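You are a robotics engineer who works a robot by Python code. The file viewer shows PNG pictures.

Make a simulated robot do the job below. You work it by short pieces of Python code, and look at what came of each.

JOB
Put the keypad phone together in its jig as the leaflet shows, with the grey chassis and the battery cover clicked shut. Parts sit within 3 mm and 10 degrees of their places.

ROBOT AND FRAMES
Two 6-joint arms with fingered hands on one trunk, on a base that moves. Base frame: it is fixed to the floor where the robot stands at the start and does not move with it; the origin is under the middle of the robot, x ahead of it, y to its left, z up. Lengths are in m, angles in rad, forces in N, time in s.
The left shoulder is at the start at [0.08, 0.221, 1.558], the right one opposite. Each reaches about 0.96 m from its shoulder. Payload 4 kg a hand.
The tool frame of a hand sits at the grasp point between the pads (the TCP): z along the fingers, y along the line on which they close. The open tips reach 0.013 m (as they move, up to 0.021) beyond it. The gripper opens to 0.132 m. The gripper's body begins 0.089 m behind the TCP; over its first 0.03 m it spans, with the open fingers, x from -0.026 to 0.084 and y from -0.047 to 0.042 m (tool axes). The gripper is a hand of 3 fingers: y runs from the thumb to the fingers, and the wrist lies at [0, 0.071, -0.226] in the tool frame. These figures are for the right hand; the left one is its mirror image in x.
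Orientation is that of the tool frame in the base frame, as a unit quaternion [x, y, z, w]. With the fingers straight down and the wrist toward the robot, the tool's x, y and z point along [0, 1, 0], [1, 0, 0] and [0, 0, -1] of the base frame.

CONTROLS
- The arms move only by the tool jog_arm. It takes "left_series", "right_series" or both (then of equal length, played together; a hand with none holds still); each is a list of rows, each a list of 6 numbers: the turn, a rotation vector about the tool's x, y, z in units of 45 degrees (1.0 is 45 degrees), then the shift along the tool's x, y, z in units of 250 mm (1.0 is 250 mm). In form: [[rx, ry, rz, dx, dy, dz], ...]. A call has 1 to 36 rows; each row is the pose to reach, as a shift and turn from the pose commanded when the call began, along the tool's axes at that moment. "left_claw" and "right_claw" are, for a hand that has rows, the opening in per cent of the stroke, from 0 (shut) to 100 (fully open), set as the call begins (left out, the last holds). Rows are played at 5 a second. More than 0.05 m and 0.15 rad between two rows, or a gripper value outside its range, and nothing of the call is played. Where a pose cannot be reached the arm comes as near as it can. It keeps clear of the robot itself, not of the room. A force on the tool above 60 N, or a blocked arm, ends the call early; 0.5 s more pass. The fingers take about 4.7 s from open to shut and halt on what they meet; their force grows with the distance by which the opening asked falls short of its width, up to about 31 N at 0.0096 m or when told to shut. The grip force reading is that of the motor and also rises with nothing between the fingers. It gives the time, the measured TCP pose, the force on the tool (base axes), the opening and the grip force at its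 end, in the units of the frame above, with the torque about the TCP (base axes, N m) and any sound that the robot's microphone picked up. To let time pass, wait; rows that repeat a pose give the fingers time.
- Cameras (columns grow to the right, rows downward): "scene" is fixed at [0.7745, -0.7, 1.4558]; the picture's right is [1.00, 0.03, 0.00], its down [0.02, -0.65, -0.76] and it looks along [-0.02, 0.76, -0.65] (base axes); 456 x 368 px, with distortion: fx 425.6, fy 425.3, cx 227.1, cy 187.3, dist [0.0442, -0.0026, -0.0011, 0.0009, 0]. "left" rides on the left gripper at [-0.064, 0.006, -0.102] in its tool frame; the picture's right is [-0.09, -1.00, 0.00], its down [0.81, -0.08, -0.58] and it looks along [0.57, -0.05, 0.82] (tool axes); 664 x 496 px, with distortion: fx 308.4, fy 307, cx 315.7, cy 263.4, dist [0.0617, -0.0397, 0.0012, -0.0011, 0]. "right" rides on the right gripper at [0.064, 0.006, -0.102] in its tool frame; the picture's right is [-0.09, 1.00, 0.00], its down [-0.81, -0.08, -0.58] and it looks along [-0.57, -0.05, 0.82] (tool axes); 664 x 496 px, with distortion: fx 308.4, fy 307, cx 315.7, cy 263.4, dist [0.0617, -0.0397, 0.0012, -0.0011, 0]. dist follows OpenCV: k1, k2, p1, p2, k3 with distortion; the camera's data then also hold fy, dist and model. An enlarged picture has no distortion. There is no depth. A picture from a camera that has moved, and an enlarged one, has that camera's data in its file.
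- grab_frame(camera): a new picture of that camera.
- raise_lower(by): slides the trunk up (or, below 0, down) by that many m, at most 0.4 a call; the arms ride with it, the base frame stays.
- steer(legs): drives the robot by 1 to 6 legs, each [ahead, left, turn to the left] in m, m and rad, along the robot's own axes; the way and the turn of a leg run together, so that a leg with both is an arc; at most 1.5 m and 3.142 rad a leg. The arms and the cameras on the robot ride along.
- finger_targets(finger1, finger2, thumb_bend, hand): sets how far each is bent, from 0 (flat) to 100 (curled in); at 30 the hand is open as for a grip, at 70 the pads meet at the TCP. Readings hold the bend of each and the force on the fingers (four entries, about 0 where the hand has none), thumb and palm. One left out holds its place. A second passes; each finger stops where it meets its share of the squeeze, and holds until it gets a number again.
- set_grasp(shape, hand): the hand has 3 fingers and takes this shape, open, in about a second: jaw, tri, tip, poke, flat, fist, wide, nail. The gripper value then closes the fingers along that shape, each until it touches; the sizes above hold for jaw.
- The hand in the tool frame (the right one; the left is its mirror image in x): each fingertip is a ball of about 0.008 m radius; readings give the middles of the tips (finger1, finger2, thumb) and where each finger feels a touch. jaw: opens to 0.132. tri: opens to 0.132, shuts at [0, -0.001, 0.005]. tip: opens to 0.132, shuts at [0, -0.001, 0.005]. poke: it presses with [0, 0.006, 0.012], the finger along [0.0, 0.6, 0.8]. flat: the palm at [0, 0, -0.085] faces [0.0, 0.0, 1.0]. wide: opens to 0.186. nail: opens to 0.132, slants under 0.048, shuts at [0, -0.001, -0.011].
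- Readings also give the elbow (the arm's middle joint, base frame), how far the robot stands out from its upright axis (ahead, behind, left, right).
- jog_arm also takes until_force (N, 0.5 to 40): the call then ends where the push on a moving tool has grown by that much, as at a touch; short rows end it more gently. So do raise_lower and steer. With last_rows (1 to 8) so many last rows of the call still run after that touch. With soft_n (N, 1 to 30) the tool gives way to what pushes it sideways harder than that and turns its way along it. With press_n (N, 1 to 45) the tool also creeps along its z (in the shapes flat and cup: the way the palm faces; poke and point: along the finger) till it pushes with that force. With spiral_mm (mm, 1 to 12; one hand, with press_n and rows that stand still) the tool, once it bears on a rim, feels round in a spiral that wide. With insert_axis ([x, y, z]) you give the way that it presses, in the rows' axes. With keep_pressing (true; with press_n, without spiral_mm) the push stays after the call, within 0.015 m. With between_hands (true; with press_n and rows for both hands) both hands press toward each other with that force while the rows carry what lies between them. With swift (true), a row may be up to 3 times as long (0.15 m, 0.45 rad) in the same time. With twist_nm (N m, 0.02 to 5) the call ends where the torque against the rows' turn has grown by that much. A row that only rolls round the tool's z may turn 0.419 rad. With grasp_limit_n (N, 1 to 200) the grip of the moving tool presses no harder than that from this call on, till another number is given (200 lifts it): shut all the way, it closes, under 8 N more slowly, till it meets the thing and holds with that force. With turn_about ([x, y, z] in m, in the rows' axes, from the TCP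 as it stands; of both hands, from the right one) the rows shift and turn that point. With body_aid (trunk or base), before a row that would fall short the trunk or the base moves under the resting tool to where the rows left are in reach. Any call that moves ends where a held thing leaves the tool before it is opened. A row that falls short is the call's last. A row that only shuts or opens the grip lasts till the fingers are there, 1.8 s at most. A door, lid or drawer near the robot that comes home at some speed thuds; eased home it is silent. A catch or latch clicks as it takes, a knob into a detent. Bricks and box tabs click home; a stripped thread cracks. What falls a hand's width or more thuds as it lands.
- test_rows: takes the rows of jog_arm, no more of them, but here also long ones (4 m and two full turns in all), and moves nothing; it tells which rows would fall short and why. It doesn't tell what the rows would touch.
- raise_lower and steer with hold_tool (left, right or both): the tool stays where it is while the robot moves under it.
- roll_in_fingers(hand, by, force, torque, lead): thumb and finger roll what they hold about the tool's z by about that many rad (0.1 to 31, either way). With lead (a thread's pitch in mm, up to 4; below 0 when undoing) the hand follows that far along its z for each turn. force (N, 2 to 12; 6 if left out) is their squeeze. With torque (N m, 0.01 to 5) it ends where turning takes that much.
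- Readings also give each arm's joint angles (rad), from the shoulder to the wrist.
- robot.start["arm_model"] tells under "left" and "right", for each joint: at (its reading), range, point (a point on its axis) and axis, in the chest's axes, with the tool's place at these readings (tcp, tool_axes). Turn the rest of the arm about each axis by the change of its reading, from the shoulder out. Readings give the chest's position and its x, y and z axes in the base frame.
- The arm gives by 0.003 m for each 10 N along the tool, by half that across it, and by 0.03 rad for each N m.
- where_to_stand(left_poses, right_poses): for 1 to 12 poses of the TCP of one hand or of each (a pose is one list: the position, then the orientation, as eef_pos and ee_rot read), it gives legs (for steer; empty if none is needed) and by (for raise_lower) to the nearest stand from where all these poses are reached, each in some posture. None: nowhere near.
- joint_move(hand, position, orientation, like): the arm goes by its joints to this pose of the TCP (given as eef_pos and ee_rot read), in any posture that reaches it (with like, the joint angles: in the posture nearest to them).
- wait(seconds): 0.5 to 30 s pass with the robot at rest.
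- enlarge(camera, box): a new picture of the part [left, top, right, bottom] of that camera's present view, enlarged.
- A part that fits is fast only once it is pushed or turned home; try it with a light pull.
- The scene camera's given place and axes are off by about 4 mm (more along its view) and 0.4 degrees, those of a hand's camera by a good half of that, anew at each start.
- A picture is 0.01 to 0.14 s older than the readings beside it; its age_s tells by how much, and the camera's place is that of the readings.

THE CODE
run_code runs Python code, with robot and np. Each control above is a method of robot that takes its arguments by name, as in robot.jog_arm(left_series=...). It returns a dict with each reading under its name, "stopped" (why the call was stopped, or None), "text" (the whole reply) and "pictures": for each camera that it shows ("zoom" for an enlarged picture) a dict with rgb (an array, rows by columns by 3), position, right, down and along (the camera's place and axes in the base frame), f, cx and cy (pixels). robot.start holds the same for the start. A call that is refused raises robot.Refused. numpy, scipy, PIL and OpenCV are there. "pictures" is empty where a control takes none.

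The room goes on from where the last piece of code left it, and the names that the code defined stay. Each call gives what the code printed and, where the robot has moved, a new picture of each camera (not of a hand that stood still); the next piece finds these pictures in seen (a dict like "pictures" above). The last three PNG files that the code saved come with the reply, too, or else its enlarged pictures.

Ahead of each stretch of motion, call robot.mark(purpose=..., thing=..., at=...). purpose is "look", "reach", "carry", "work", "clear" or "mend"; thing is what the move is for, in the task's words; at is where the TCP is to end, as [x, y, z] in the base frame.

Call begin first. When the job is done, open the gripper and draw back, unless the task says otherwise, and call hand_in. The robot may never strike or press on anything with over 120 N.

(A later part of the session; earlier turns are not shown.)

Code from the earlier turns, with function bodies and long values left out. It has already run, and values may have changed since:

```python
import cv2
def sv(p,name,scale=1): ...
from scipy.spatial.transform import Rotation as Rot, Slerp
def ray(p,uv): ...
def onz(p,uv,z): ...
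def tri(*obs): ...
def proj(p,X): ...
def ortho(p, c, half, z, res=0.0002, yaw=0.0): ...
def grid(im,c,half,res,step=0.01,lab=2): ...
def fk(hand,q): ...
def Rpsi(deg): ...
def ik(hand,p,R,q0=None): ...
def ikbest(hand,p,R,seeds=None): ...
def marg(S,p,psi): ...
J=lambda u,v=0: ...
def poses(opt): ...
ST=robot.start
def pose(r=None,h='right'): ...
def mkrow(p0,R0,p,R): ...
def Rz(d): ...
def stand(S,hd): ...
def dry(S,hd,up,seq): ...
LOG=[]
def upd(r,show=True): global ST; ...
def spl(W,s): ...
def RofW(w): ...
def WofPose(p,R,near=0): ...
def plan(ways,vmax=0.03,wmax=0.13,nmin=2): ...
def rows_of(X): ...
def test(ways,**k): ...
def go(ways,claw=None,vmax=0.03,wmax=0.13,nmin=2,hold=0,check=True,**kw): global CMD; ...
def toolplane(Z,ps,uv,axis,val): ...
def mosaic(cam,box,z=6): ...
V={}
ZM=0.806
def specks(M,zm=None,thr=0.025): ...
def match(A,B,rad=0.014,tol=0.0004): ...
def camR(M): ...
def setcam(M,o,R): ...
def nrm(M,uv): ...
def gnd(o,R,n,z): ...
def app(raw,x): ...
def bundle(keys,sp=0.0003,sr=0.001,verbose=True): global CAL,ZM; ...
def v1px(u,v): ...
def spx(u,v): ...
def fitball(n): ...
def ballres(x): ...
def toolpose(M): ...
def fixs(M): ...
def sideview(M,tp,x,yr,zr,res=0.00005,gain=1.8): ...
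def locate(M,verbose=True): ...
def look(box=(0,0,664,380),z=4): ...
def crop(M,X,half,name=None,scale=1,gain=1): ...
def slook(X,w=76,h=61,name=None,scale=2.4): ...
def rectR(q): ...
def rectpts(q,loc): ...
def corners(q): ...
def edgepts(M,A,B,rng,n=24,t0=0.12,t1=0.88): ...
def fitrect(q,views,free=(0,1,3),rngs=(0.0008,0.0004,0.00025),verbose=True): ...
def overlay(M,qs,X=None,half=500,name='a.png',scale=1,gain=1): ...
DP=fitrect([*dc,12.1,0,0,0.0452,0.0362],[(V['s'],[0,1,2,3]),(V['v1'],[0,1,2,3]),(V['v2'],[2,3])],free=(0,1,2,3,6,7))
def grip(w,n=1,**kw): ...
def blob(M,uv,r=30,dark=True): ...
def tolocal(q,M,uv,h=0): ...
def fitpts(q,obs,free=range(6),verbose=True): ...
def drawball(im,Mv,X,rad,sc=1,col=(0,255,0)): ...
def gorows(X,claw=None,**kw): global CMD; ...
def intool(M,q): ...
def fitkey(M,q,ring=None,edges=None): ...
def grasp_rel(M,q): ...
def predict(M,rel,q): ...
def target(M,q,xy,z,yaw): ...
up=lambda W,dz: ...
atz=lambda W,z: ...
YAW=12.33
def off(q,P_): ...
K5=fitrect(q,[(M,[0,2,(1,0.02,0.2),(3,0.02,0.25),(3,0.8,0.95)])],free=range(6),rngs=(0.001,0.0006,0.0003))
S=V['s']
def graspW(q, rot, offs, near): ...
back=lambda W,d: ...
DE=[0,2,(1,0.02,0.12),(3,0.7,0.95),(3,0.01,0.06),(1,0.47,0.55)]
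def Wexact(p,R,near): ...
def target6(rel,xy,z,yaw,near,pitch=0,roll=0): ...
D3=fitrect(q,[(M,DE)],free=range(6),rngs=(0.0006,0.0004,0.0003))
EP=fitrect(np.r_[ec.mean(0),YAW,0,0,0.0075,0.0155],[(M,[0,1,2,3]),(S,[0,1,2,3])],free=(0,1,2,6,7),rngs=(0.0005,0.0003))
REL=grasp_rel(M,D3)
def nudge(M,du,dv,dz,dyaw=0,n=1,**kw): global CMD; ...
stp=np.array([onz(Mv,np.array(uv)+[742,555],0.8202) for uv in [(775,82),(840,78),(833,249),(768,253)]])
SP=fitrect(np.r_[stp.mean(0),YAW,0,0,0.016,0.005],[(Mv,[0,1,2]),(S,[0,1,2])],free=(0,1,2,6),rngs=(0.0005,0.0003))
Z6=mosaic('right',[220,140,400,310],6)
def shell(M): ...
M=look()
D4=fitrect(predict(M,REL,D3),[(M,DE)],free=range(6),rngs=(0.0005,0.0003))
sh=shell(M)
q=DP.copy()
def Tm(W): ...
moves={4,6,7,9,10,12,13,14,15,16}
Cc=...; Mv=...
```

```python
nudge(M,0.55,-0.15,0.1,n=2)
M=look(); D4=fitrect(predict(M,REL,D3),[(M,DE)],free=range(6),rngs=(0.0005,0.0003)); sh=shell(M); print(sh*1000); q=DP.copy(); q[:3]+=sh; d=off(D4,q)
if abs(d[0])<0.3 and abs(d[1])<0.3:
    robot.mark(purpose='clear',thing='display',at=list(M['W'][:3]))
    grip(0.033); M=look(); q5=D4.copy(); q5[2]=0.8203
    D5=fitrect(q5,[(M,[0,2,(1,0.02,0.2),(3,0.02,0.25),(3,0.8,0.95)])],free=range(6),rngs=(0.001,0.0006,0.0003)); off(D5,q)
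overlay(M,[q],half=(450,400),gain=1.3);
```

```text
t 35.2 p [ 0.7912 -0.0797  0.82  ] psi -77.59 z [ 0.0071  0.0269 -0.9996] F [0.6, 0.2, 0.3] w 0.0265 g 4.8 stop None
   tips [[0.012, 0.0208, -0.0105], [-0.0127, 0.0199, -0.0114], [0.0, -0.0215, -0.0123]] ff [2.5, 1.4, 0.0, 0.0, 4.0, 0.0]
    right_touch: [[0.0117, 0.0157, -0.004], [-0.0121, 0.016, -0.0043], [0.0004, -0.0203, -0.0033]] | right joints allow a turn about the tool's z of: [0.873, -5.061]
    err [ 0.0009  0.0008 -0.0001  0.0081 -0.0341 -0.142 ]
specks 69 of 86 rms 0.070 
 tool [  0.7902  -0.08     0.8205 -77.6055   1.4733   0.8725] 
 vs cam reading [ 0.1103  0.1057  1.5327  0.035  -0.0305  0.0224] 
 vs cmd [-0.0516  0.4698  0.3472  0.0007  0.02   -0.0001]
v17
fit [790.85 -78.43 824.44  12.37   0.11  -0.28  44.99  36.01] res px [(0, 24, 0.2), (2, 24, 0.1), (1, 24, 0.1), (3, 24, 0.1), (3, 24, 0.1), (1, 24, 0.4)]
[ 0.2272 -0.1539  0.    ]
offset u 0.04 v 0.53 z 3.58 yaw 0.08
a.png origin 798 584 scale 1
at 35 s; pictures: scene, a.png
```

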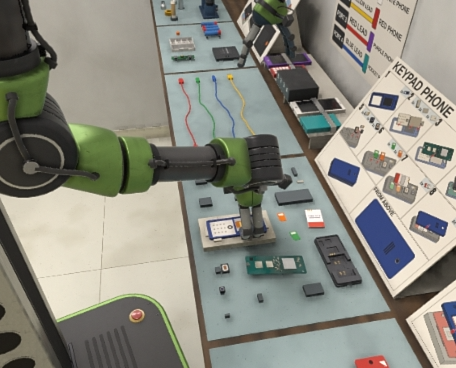

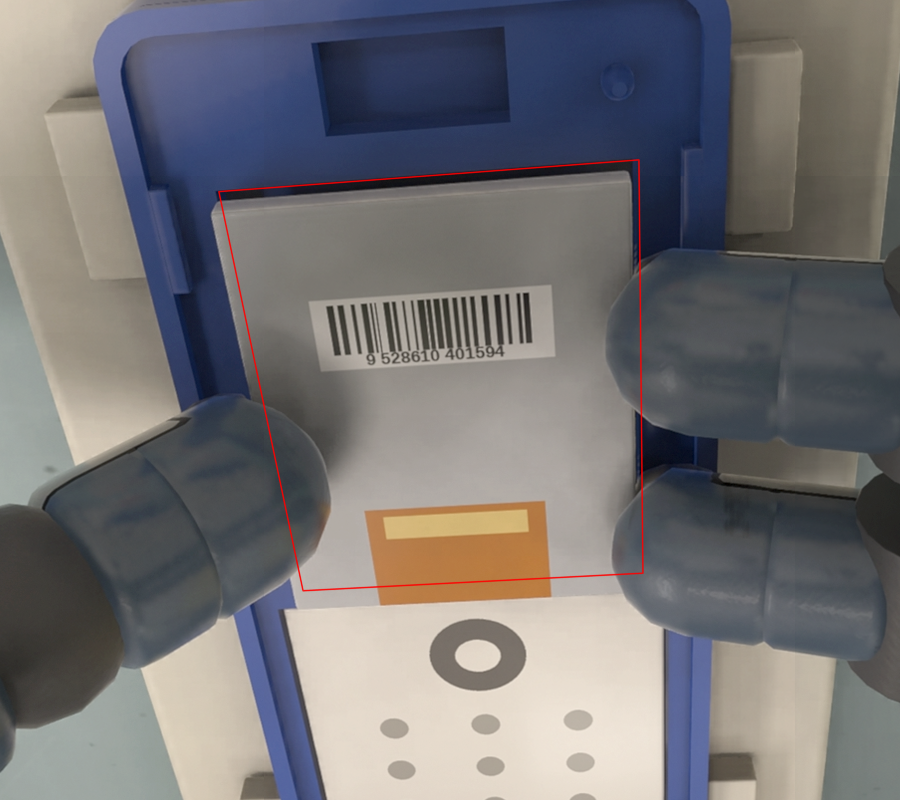

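```python
CH=np.array([0.3919,-0.1311,1.5579]); CR=np.array(ST['chest axes']).T; u_,_,v_=np.linalg.svd(CR); CR=u_@v_
def qof(W,q0=None):
    q,e=ik('right',CR.T@(W[:3]-CH),CR.T@RofW(W),ST['right_joint angles'] if q0 is None else q0); return q[[0,1,3,4,5,6]]
for k in (7,13,14,15,16,17):
    a=qof(V['v%d'%(k-1)]['W']); print(k,'cmd',np.round((qof(V['v%d'%k]['cmd'])-a)*1000,2),'got',np.round((qof(V['v%d'%k]['W'])-a)*1000,2))
for l in LOG[-6:]: print(l['right_joint angles'],l['chest position'],l['trunk travel left (down, up)'])
```

```text
7 cmd [  1.91   4.5  -14.79   3.65   6.41  -9.26] got [  1.2    4.62 -15.6    3.41   8.    -9.45]
13 cmd [  1.78  15.03 -30.54   3.73  -2.41  10.77] got [ -0.73  14.23 -31.68  -0.74   3.81   9.49]
14 cmd [-2.03 -1.02  1.54 -0.19  0.97  1.93] got [-3.33 -2.65  3.29 -0.64  1.62  3.31]
15 cmd [ 0.53  1.22 -1.08 -0.04 -0.45 -0.29] got [ 2.25  0.68 -1.54  0.99 -0.64 -3.17]
16 cmd [-0.34  0.62  0.41 -0.33 -0.51  1.04] got [-1.75 -0.19  1.38 -0.89  0.34  2.76]
17 cmd [ 1.1   1.12 -0.67 -0.13 -1.05 -0.49] got [-0.2   1.18  0.3  -0.09 -0.93  1.11]
[-0.017, -0.223, 0.0, 1.506, 0.77, -1.143, 1.555] [0.3919, -0.1311, 1.5579] [-0.811, 0.029]
[-0.019, -0.209, 0.0, 1.475, 0.768, -1.14, 1.564] [0.392, -0.131, 1.5579] [-0.811, 0.029]
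[-0.023, -0.213, 0.0, 1.478, 0.768, -1.138, 1.567] [0.3919, -0.1311, 1.5579] [-0.811, 0.029]
[-0.019, -0.211, 0.0, 1.475, 0.768, -1.14, 1.564] [0.3918, -0.1311, 1.558] [-0.811, 0.029]
[-0.021, -0.211, 0.0, 1.477, 0.768, -1.14, 1.567] [0.3919, -0.1311, 1.5579] [-0.811, 0.029]
[-0.023, -0.211, 0.0, 1.478, 0.768, -1.14, 1.569] [0.3918, -0.1311, 1.5579] [-0.811, 0.029]
at 35 s; pictures: none, as the robot has not moved
```

```python
nudge(M,0.0,-0.5,-0.3,n=2)
M=look(); D4=fitrect(predict(M,REL,D3),[(M,DE)],free=range(6),rngs=(0.0005,0.0003)); sh=shell(M); print(sh*1000); q=DP.copy(); q[:3]+=sh; d=off(D4,q)
if abs(d[0])<0.35 and abs(d[1])<0.35:
    robot.mark(purpose='clear',thing='display',at=list(M['W'][:3]))
    grip(0.033); M=look(); q5=D4.copy(); q5[2]=0.8203
    D5=fitrect(q5,[(M,[0,2,(1,0.02,0.2),(3,0.02,0.25),(3,0.8,0.95)])],free=range(6),rngs=(0.001,0.0006,0.0003)); off(D5,q)
overlay(M,[q],half=(450,400),gain=1.3);
```

```text
t 35.8 p [ 0.7915 -0.0821  0.8197] psi -77.59 z [ 0.0071  0.0269 -0.9996] F [0.1, -0.7, -0.2] w 0.0265 g 4.9 stop None
   tips [[0.012, 0.0208, -0.0105], [-0.0127, 0.0199, -0.0114], [0.0, -0.0215, -0.0123]] ff [2.4, 1.6, 0.0, 0.0, 3.9, 0.0]
    right_touch: [[0.0117, 0.0158, -0.0042], [-0.0121, 0.0171, -0.0038], [-0.0001, -0.0211, -0.0029]] | right joints allow a turn about the tool's z of: [0.873, -5.061]
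    err [ 0.0012 -0.0016 -0.0005  0.0074 -0.0541 -0.142 ]
specks 67 of 83 rms 0.077 
 tool [  0.7909  -0.0806   0.8199 -77.5924   1.4784   0.8796] 
 vs cam reading [-1.1985  0.3279  0.8488 -0.0183 -0.1032 -0.0202] 
 vs cmd [ 0.5472 -0.1068 -0.3262  0.0131  0.0051  0.0071]
v18
fit [791.49 -79.04 823.81  12.4    0.19  -0.21  44.99  36.01] res px [(0, 24, 0.2), (2, 24, 0.1), (1, 24, 0.2), (3, 24, 0.1), (3, 24, 0.1), (1, 24, 0.5)]
[ 0.2221 -0.1596  0.    ]
offset u 0.54 v -0.19 z 2.95 yaw 0.11
a.png origin 791 592 scale 1
at 36 s; pictures: scene, a.png
```

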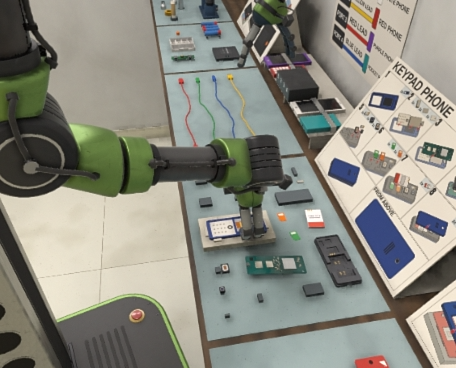

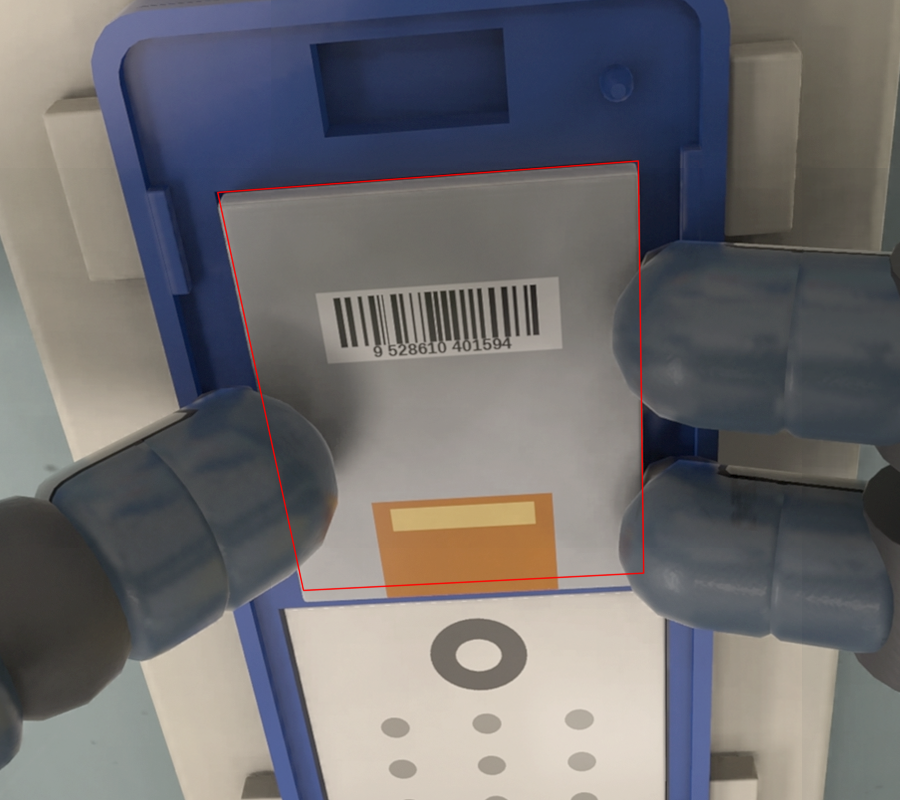

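```python
nudge(M,-0.35,0.05,0.05,n=2)
M=look(); D4=fitrect(predict(M,REL,D3),[(M,DE)],free=range(6),rngs=(0.0005,0.0003)); sh=shell(M); print(sh*1000); q=DP.copy(); q[:3]+=sh; d=off(D4,q)
if abs(d[0])<0.6 and abs(d[1])<0.6:
    robot.mark(purpose='clear',thing='display',at=list(M['W'][:3]))
    grip(0.033); M=look(); q5=D4.copy(); q5[2]=0.8203
    D5=fitrect(q5,[(M,[0,2,(1,0.02,0.2),(3,0.02,0.25),(3,0.8,0.95)])],free=range(6),rngs=(0.001,0.0006,0.0003)); off(D5,q)
overlay(M,[q],half=(450,400),gain=1.3);
```

```text
t 36.3 p [ 0.7913 -0.0825  0.8195] psi -77.59 z [ 0.0071  0.0269 -0.9996] F [0.2, 0.4, 1.0] w 0.0265 g 4.7 stop None
   tips [[0.012, 0.0208, -0.0105], [-0.0127, 0.0199, -0.0114], [0.0, -0.0215, -0.0123]] ff [2.4, 2.7, 0.0, 0.1, 4.1, 0.0]
    right_touch: [[0.0123, 0.0155, -0.0038], [-0.0125, 0.0175, -0.0034], [-0.0005, -0.0199, -0.0029]] | right joints allow a turn about the tool's z of: [0.873, -5.061]
    err [ 0.0008 -0.0019 -0.0004 -0.0057 -0.0592 -0.1491]
specks 68 of 83 rms 0.083 
 tool [  0.7907  -0.081    0.8196 -77.5931   1.4454   0.8739] 
 vs cam reading [-1.1588  0.3333  0.7828 -0.0062 -0.109  -0.0086] 
 vs cmd [ 0.1715 -0.4089 -0.3013 -0.0007 -0.033  -0.0057]
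v19
fit [791.31 -79.45 823.57  12.4    0.26  -0.32  44.99  36.01] res px [(0, 24, 0.1), (2, 24, 0.1), (1, 24, 0.1), (3, 24, 0.0), (3, 24, 0.2), (1, 24, 0.6)]
[ 0.0475 -0.4313  0.    ]
offset u 0.50 v -0.33 z 2.71 yaw 0.11
t 37.5 p [ 0.7912 -0.0826  0.8194] psi -77.59 z [ 0.0071  0.0269 -0.9996] F [0.0, -0.3, 1.2] w 0.0322 g 0.1 stop None
   tips [[0.0124, 0.0241, -0.0105], [-0.0124, 0.0257, -0.0108], [-0.0007, -0.0238, -0.0121]] ff [0.3, 0.3, 0.1, 0.1, 0.1, 0.0]
    right_mean force: [0.29, 0.2, 0.82] | right joints allow a turn about the tool's z of: [0.873, -5.061]
specks 66 of 78 rms 0.088 
 tool [  0.7906  -0.0811   0.8195 -77.5969   1.4472   0.8776] 
 vs cam reading [-1.094   0.2816  0.772  -0.0071 -0.1072 -0.0048] 
 vs cmd [ 0.0359 -0.4575 -0.4121 -0.0045 -0.0312 -0.002 ]
v20
fit [790.72 -79.64 820.32  12.51  -0.62   0.15  44.99  36.01] res px [(0, 24, 0.3), (2, 24, 0.0), (1, 24, 0.1), (3, 24, 0.1), (3, 24, 0.0)]
offset u -0.12 v -0.39 z -0.55 yaw 0.22
a.png origin 789 593 scale 1
at 38 s; pictures: scene, right, a.png
```

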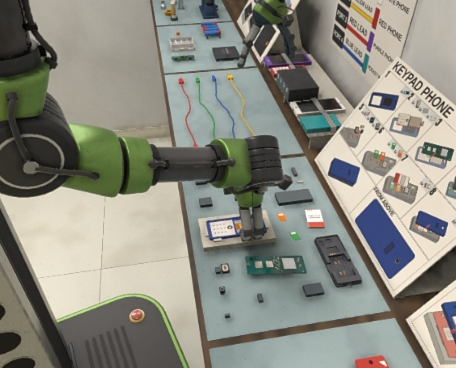

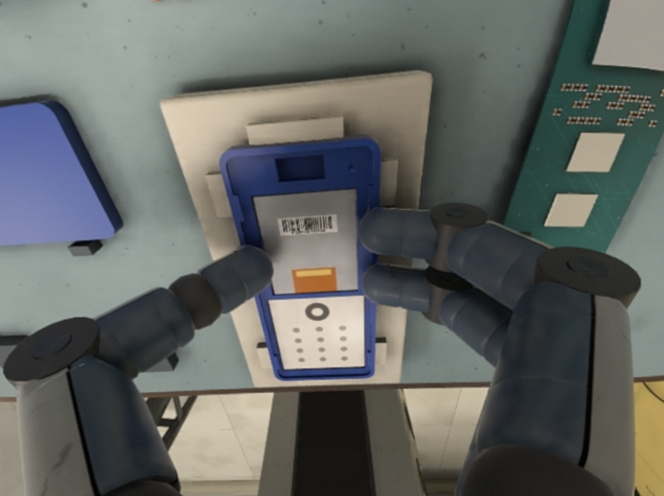

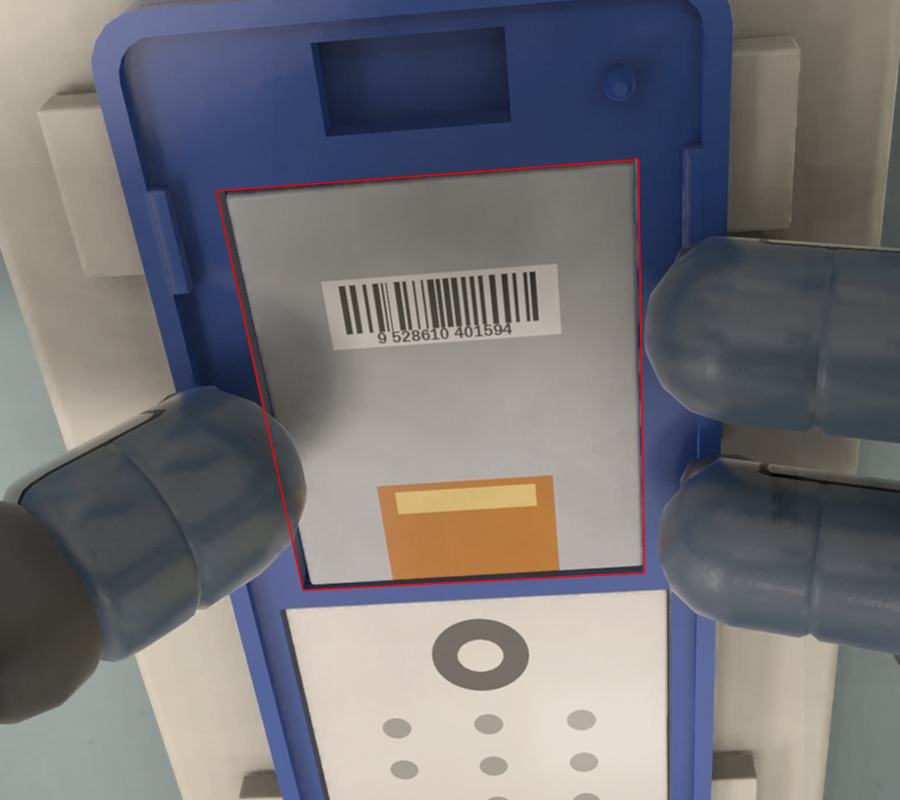

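```python
def cpx(u,v): return np.array([(u+.5)/2-.5+480,(v+.5)/2-.5+40])
def rect_from(X):
    # corners in order (+u+v),(+u-v),(-u-v),(-u+v)
    X=np.array(X); a=(X[0]+X[1]-X[2]-X[3])/2; b=(X[0]+X[3]-X[1]-X[2])/2
    return np.r_[X.mean(0),np.degrees(np.arctan2(a[1]-b[0],a[0]+b[1])),0,0,np.linalg.norm(a),np.linalg.norm(b)]
pr=lambda n,q:print(n,np.round(q*[1e3,1e3,1e3,1,1,1,1e3,1e3],1))
E0=rect_from([onz(S,cpx(*uv),ZM+0.0025) for uv in [(514,223),(522,245),(447,250),(440,227)]]); pr('ear',E0)
E0=fitrect(E0,[(S,[0,1,2,3])],free=(0,1,3,6,7))
print('bottom',onz(S,cpx(447,260),ZM),onz(S,cpx(521,255),ZM),corners(E0))
print('thin block',[onz(S,cpx(*uv),ZM+0.008) for uv in [(373,69),(410,66),(450,148),(413,153)]])
print('big block',[onz(S,cpx(*uv),ZM+0.008) for uv in [(175,372),(574,322),(634,444),(224,494)]])
MO=rect_from([onz(S,cpx(*uv),ZM+0.004) for uv in [(227,206),(249,214),(212,252),(189,241)]]); pr('motor',MO); print(onz(S,cpx(212,270),ZM),corners(MO)[2])
print('thin block2',[onz(S,cpx(*uv),ZM+0.008) for uv in [(43,106),(81,103),(116,188),(77,192)]])
c=(0.895,0.075);h=(0.07,0.075)
sv(grid(ortho(S,c,h,ZM+0.0025,0.00014),c,h,0.00014,0.01,1),'a.png')
```

```text
ear [920.5  86.2 804.7   7.    0.    0.   15.1   7. ]
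fit [920.37  86.21 804.7    8.69   0.     0.    14.58   6.93] res px [(0, 24, 0.0), (1, 24, 0.0), (2, 24, 0.0), (3, 24, 0.0)]
bottom [0.9136 0.0816 0.8022] [0.9285 0.0837 0.8022] [[0.9271 0.0907 0.8047]
 [0.9281 0.0839 0.8047]
 [0.9137 0.0817 0.8047]
 [0.9126 0.0885 0.8047]]
thin block [array([0.9023, 0.1327, 0.8102]), array([0.91  , 0.134 , 0.8102]), array([0.9157, 0.1073, 0.8102]), array([0.9081, 0.1054, 0.8102])]
big block [array([0.8568, 0.0369, 0.8102]), array([0.9347, 0.0542, 0.8102]), array([0.9421, 0.0192, 0.8102]), array([0.8642, 0.0027, 0.8102])]
motor [868.4  85.2 806.2  55.6   0.    0.   14.2   5.1]
[0.8668 0.077  0.8022] [0.8665 0.0779 0.8062]
thin block2 [array([0.8342, 0.1182, 0.8102]), array([0.842 , 0.1194, 0.8102]), array([0.8479, 0.0923, 0.8102]), array([0.8401, 0.0907, 0.8102])]
at 38 s; pictures: a.png
```

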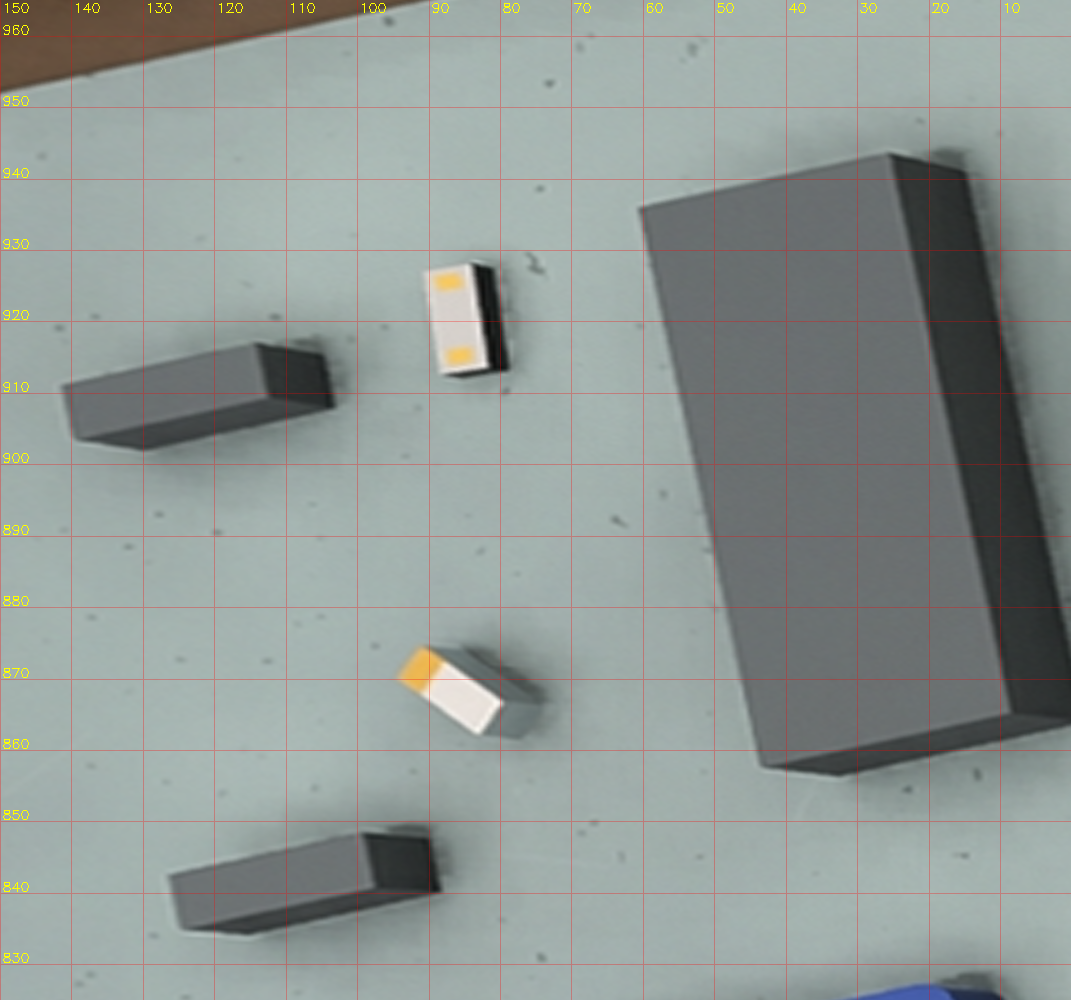

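```python
E0[6:]=0.015,0.007
CMD=M['W'].copy()
G=graspW(E0,180,[-0.0062,-0.002,-0.0047],188); print(G)
robot.mark(purpose='reach',thing='earpiece',at=list(G[:3]))
ways=[[0.791,-0.081,0.84,-77],[0.80,-0.06,0.842,-20],[0.835,-0.01,0.842,90],[G[0]-0.01,G[1]-0.01,0.84,G[3]-3],up(G,0.012)]
if test(ways,wmax=0.15): go(ways,claw=0.016,wmax=0.15)
M=look(); crop(M,E0[:3],(450,350),'a.png'); Sx=slook(E0[:3]+[0,0,0.012],w=56,h=45,name='b.png',scale=3.4)
```

```text
[  0.9193   0.0798   0.8    188.6932   0.       0.    ]
34 rows: right hand would fall short: row 23, 24, 25, 26, 27, 28, 29, 30, 31, 32, 33, 34 (row 23: joint 6 at its end (1 is at the shoulder); short by 0.003 m and 2.147 rad; another posture of the arm reaches the last pose; with body_aid the robot looks for a place from which the rows are in reach)
specks 69 of 85 rms 0.091 
 tool [  0.7906  -0.0811   0.8195 -77.5944   1.445    0.8783] 
 vs cam reading [-1.0917  0.2845  0.7785 -0.0047 -0.1094 -0.0042] 
 vs cmd [ 0.0023  0.0029  0.0065  0.0024 -0.0022  0.0006]
v21
Traceback (most recent call last):
  File "code53", line 8, in <module>
    M=look(); crop(M,E0[:3],(450,350),'a.png'); Sx=slook(E0[:3]+[0,0,0.012],w=56,h=45,name='b.png',scale=3.4)
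              ~~~~^^^^^^^^^^^^^^^^^^^^^^^^^^^^
  File "code25", line 19, in crop
    if name: sv(im,name,scale); print(name,'origin',u0,v0,'scale',scale)
             ~~^^^^^^^^^^^^^^^
  File "code1", line 7, in sv
    im.save(name)
    ~~~~~~~^^^^^^
ValueError: cannot write empty image
at 38 s; pictures: scene
```

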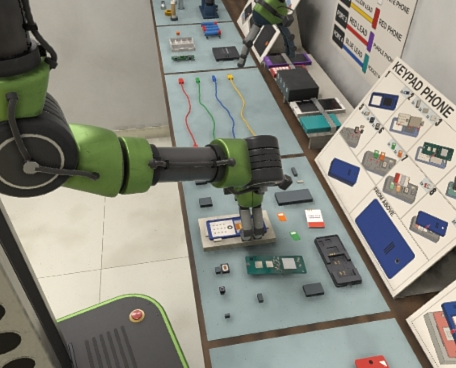

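```python
def rows_of(X):
    p0,R0_=CMD[:3],RofW(CMD); rows=[]; prev=np.zeros(3)
    for x in X:
        r=np.array(mkrow(p0,R0_,x[:3],RofW(x))); v=r[:3]; n=np.linalg.norm(v)
        if n>1e-6:
            alt=v-8*v/n
            if np.linalg.norm(alt-prev)<np.linalg.norm(v-prev): r[:3]=alt
        prev=r[:3].copy(); rows.append([float(a) for a in r])
    return rows
if test(ways,wmax=0.148):
    go(ways,claw=0.016,wmax=0.148)
    M=look(); crop(M,E0[:3],(450,350),'a.png'); Sx=slook(E0[:3]+[0,0,0.012],w=56,h=45,name='b.png',scale=3.4)
```

```text
34 rows: every row is in reach
t 45.1 p [0.92   0.0804 0.8115] psi -171.24 z [-0.0069 -0.002  -1.    ] F [-0.5, -0.9, -0.1] w 0.016 g 0.0 stop None
   tips [[0.0127, 0.0166, -0.0103], [-0.0118, 0.0156, -0.0109], [0.0004, -0.0163, -0.0126]] ff [0.0, 0.0, 0.0, 0.1, 0.0, 0.0]
    right joints allow a turn about the tool's z of: [0.524, -0.524]
    err [ 0.0007  0.0006 -0.0005  0.0669 -0.4102  0.0499]
specks 55 of 95 rms 0.060 
 tool [  0.9192   0.0807   0.8114 188.701   -0.2441   0.03  ] 
 vs cam reading [-2.5969 -0.7456  0.8427 -0.0144 -0.1114  0.0193] 
 vs cmd [-0.1234  0.8875 -0.579   0.0078 -0.2441  0.03  ]
v22
a.png origin 794 649 scale 1
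at 45 s; pictures: scene, right, a.png, b.png
```

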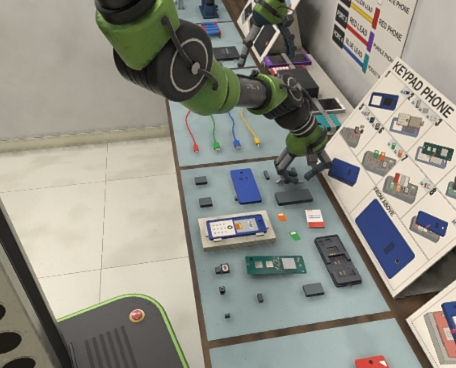

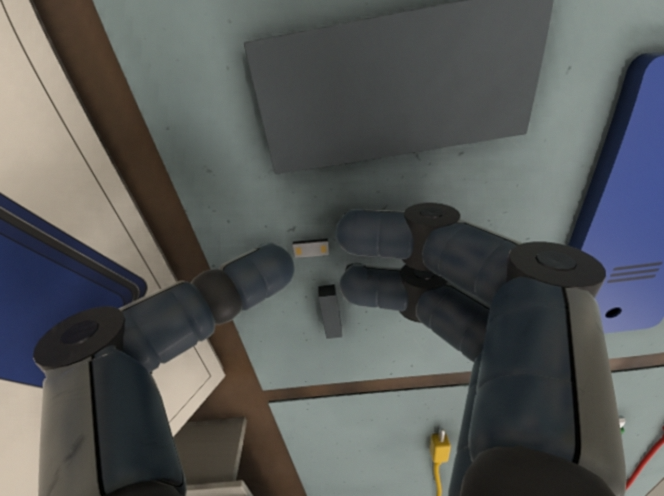

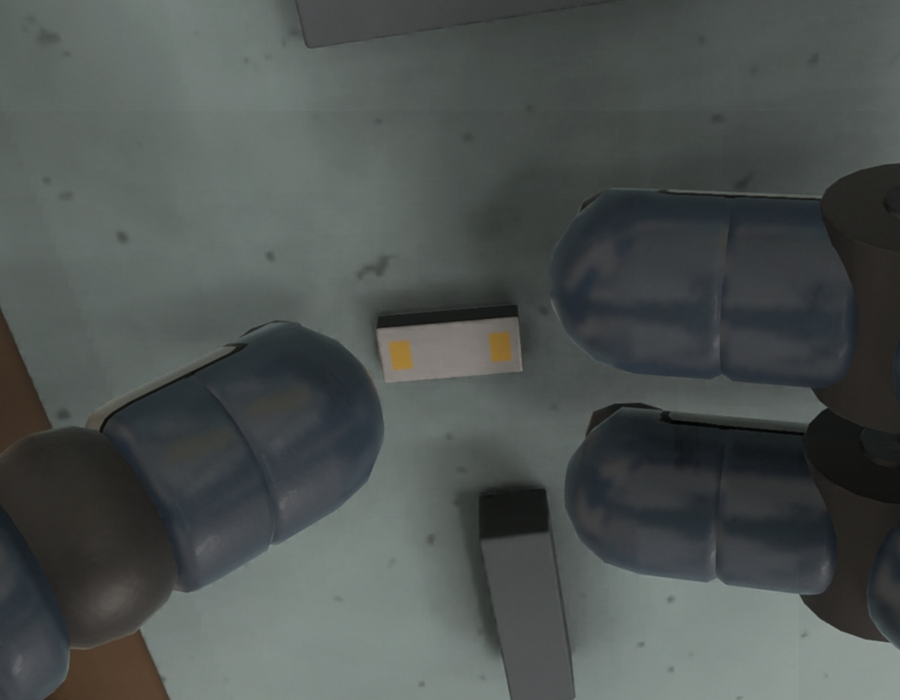

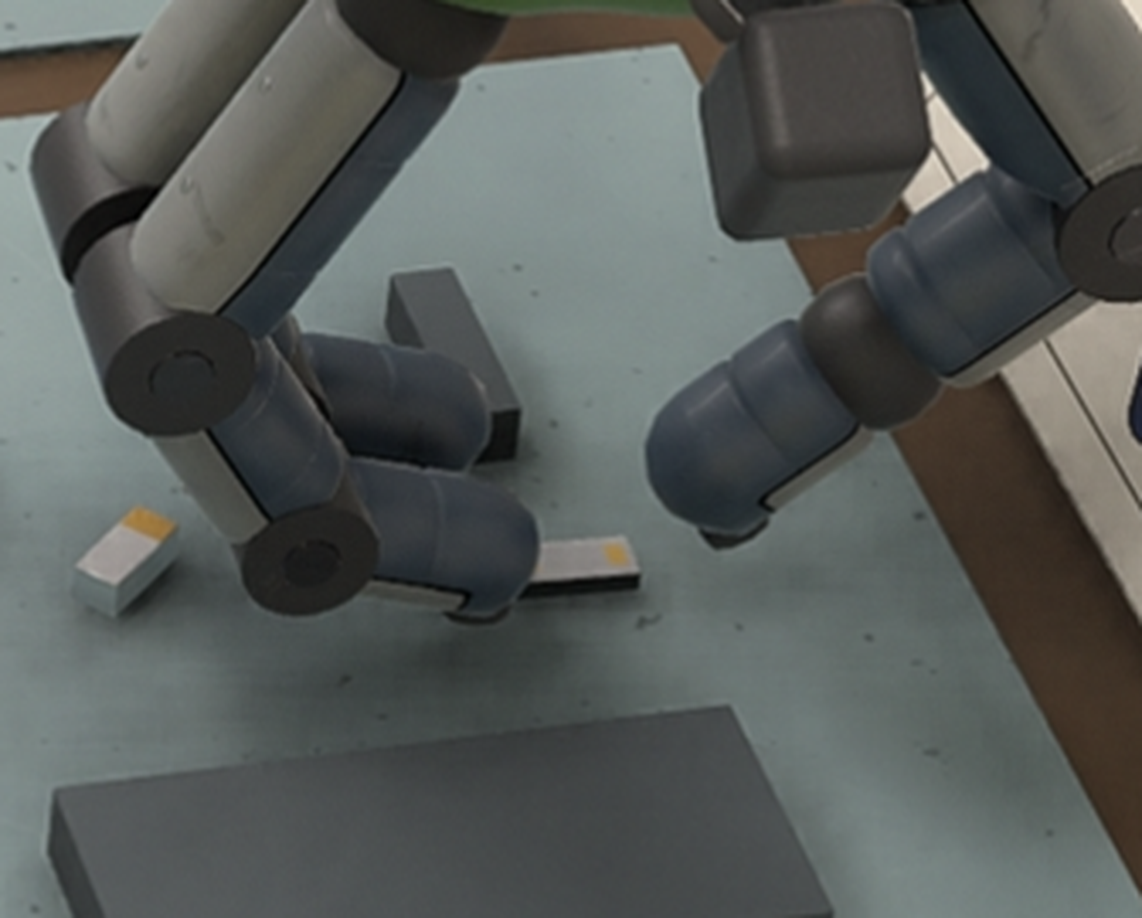

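```python
E1=fitrect(E0,[(M,[0,1,2,3]),(S,[0,1,2,3])],free=(0,1,2,3,6,7))
Z6=mosaic('right',[255,200,385,300],6); setcam(Z6,M['position'],camR(M)); tp=toolpose(M)
im=cv2.resize(((Z6['rgb']/255.)**0.5*255).astype(np.uint8),None,fx=1.8,fy=1.8,interpolation=cv2.INTER_CUBIC)
Sn=slook(tp[0]+[0,0,0.008],w=44,h=32); im2=cv2.resize(((Sn['rgb']/255.)**0.5*255).astype(np.uint8),None,fx=5,fy=5,interpolation=cv2.INTER_CUBIC)
tips=np.array([[0.012,0.016,-0.0107],[-0.012,0.016,-0.0107],[0,-0.0168,-0.0124]])
def dline(im,Mv,A,B,sc,col=(255,0,0)):
    P_=proj(Mv,np.array([tp[0]+tp[1]@A,tp[0]+tp[1]@B])); cv2.polylines(im,[np.round(((P_+.5)*sc-.5)*16).astype(np.int32)],False,col,1,cv2.LINE_AA,4)
for I,Mv,sc in ((im,Z6,1.8),(im2,Sn,5)):
    for t,rad,o in zip(tips,(.008,.008,.009),([0,-.005,.0078],[0,-.005,.0078],[0,.002,.0104])):
        drawball(I,Mv,tp[0]+tp[1]@t,rad,sc); dline(I,Mv,t+o+[.004,0,0],t+o-[.004,0,0],sc)
sv(im,'a.png'); sv(im2,'b.png')
```

```text
fit [920.39  86.01 804.85   9.21   0.     0.    14.7    6.79] res px [(0, 24, 0.3), (1, 24, 0.0), (2, 24, 0.0), (3, 24, 0.0), (0, 24, 0.3), (1, 24, 0.0), (2, 24, 0.0), (3, 24, 0.2)]
at 45 s; pictures: a.png, b.png
```

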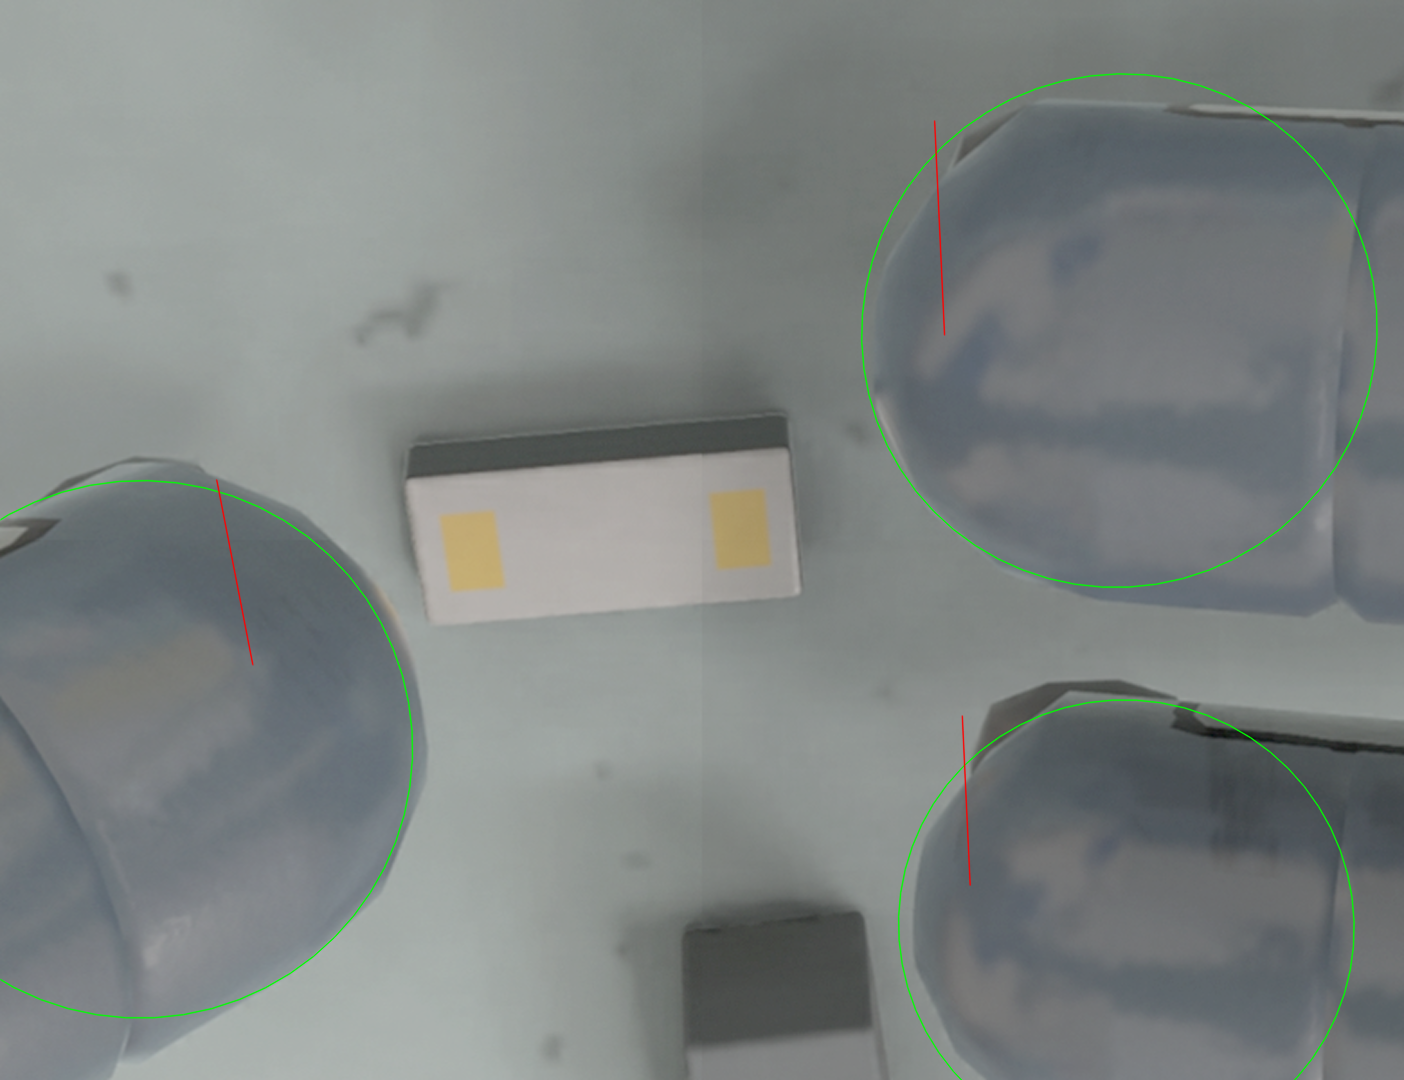

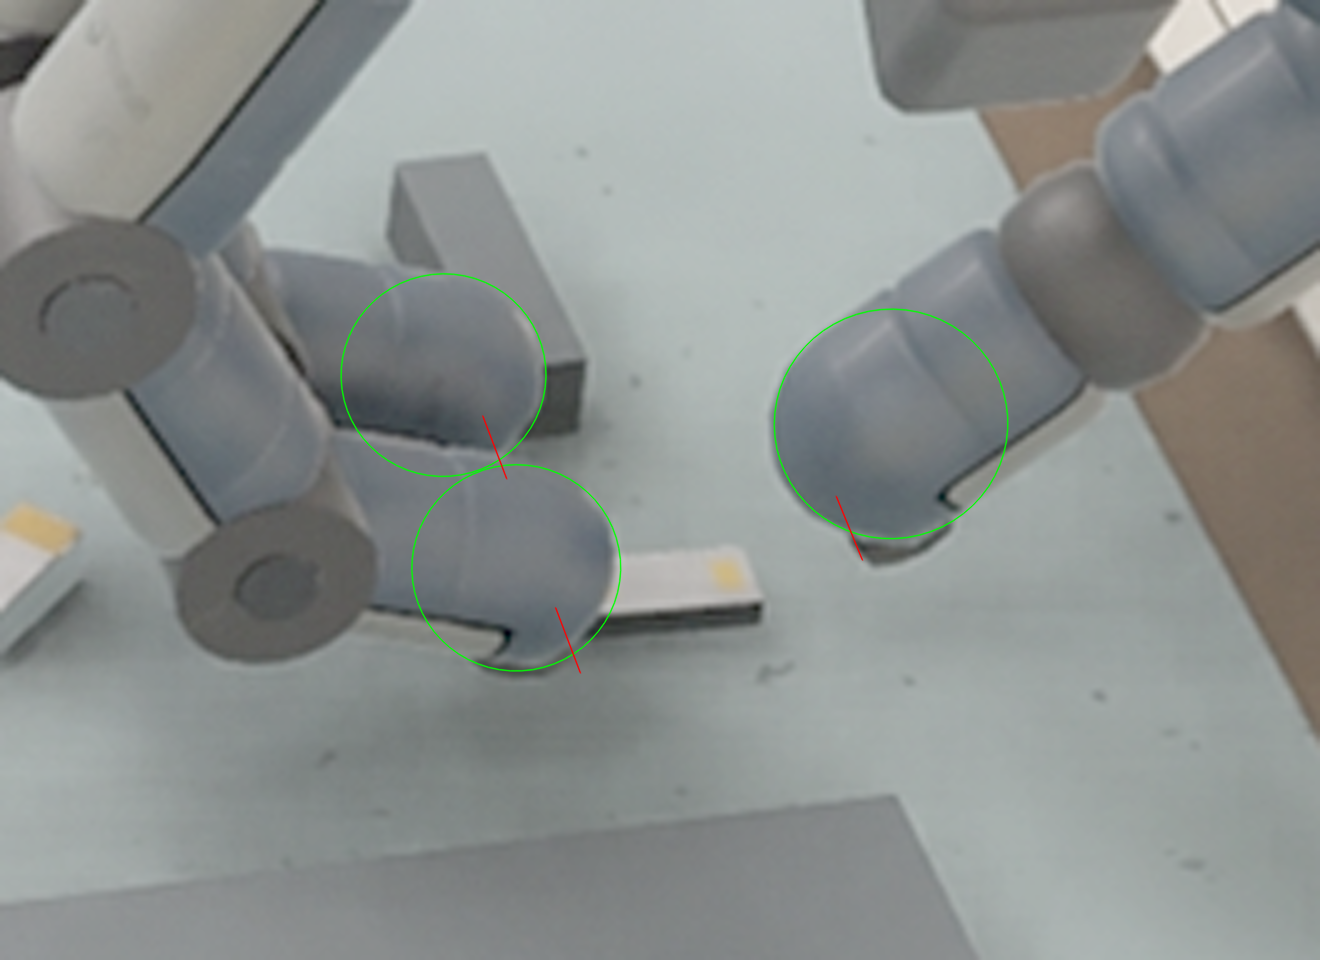

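```python
CMD=M['W'].copy()
G=graspW(E1,180,[-0.0061,-0.0018,-0.0046],188); print(G)
go([G],vmax=0.005)
M=look(); print(intool(M,E1)*1000); crop(M,E0[:3],(350,250),'a.png',1.5,1.5);
```

```text
[  0.9196   0.0797   0.8003 189.2134   0.       0.    ]
t 46.4 p [0.9216 0.0799 0.8003] psi -171.08 z [-0.0054 -0.0033 -1.    ] F [-0.1, 0.3, 1.3] w 0.016 g 0.0 stop None
   tips [[0.0127, 0.0166, -0.0103], [-0.0118, 0.0156, -0.0109], [0.0004, -0.0163, -0.0126]] ff [0.0, 0.0, 0.1, 0.1, 0.8, 0.0]
    right_touch: [-, -, [-0.0001, -0.0148, -0.0019]] | right joints allow a turn about the tool's z of: [0.349, -0.524]
    err [ 0.002   0.0002  0.     -0.2917 -0.3357  0.1363]
specks 38 of 63 rms 0.055 
 tool [  0.9195   0.0792   0.8005 189.0891  -0.2874   0.0414] 
 vs cam reading [-0.9834  0.3048  2.516  -0.0323 -0.0928 -0.0711] 
 vs cmd [-0.1056 -0.5027  0.2188 -0.1243 -0.2874  0.0414]
v23
[-6.5804 -1.9485 -4.3958]
a.png origin 894 822 scale 1.5
at 46 s; pictures: scene, right, a.png
```

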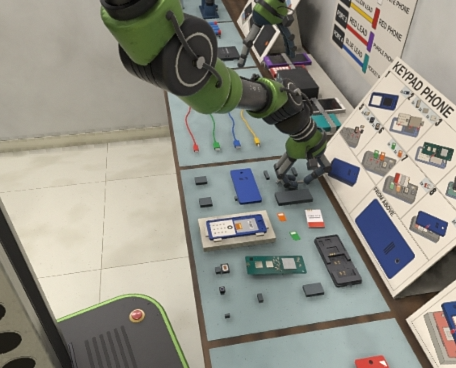

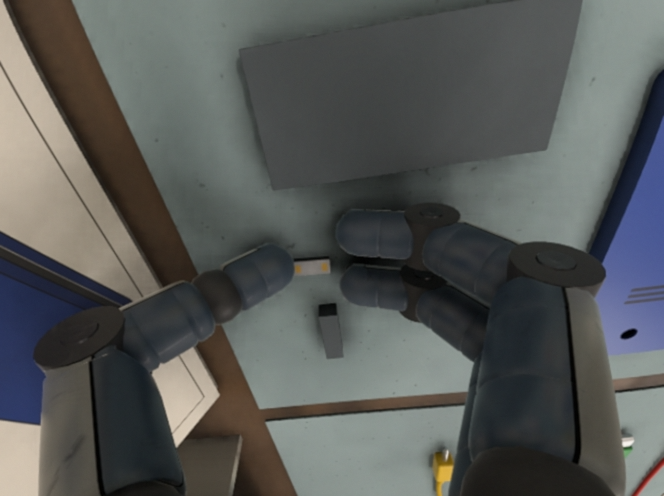

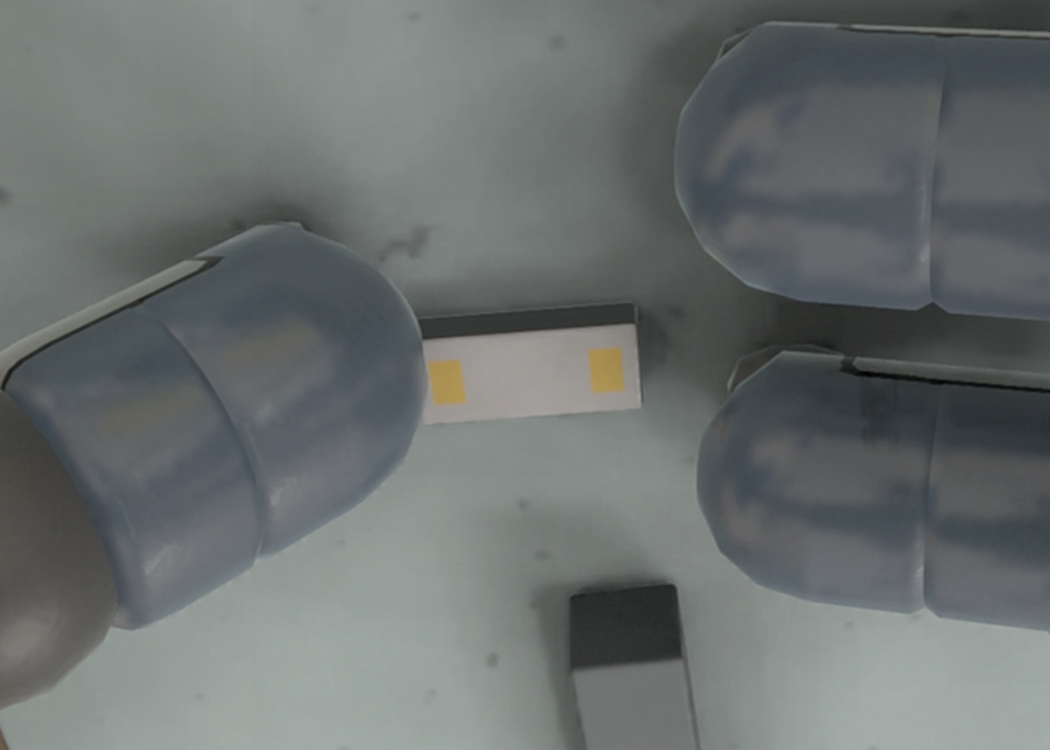

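```python
r=grip(0.0015,grasp_limit_n=5)
M=look(); crop(M,E0[:3],(350,250),'a.png',1.5,1.5); Sx=slook(E0[:3]+[0,0,0.008],w=44,h=32,name='b.png',scale=3.4)
```

```text
t 47.5 p [0.9218 0.0798 0.8003] psi -171.08 z [-0.0054 -0.0033 -1.    ] F [0.3, 0.1, 1.5] w 0.0027 g 4.9 stop None
   tips [[0.0123, 0.007, -0.0123], [-0.012, 0.0122, -0.0096], [-0.0005, -0.0115, -0.0128]] ff [0.0, 4.1, 0.0, 0.0, 5.5, 0.0]
    right_mean force: [0.32, -0.09, 1.65] | right_touch: [-, [-0.0079, 0.0077, -0.0033], [-0.0046, -0.0082, -0.0027]] | right joints allow a turn about the tool's z of: [0.349, -0.524]
specks 35 of 63 rms 0.060 
 tool [  0.9197   0.0791   0.8005 189.1046  -0.2612   0.0686] 
 vs cam reading [-0.9807  0.3054  2.5133 -0.0392 -0.0748 -0.0576] 
 vs cmd [ 0.0905 -0.6257  0.2017 -0.1087 -0.2612  0.0686]
v24
a.png origin 896 823 scale 1.5
at 48 s; pictures: scene, right, a.png, b.png
```

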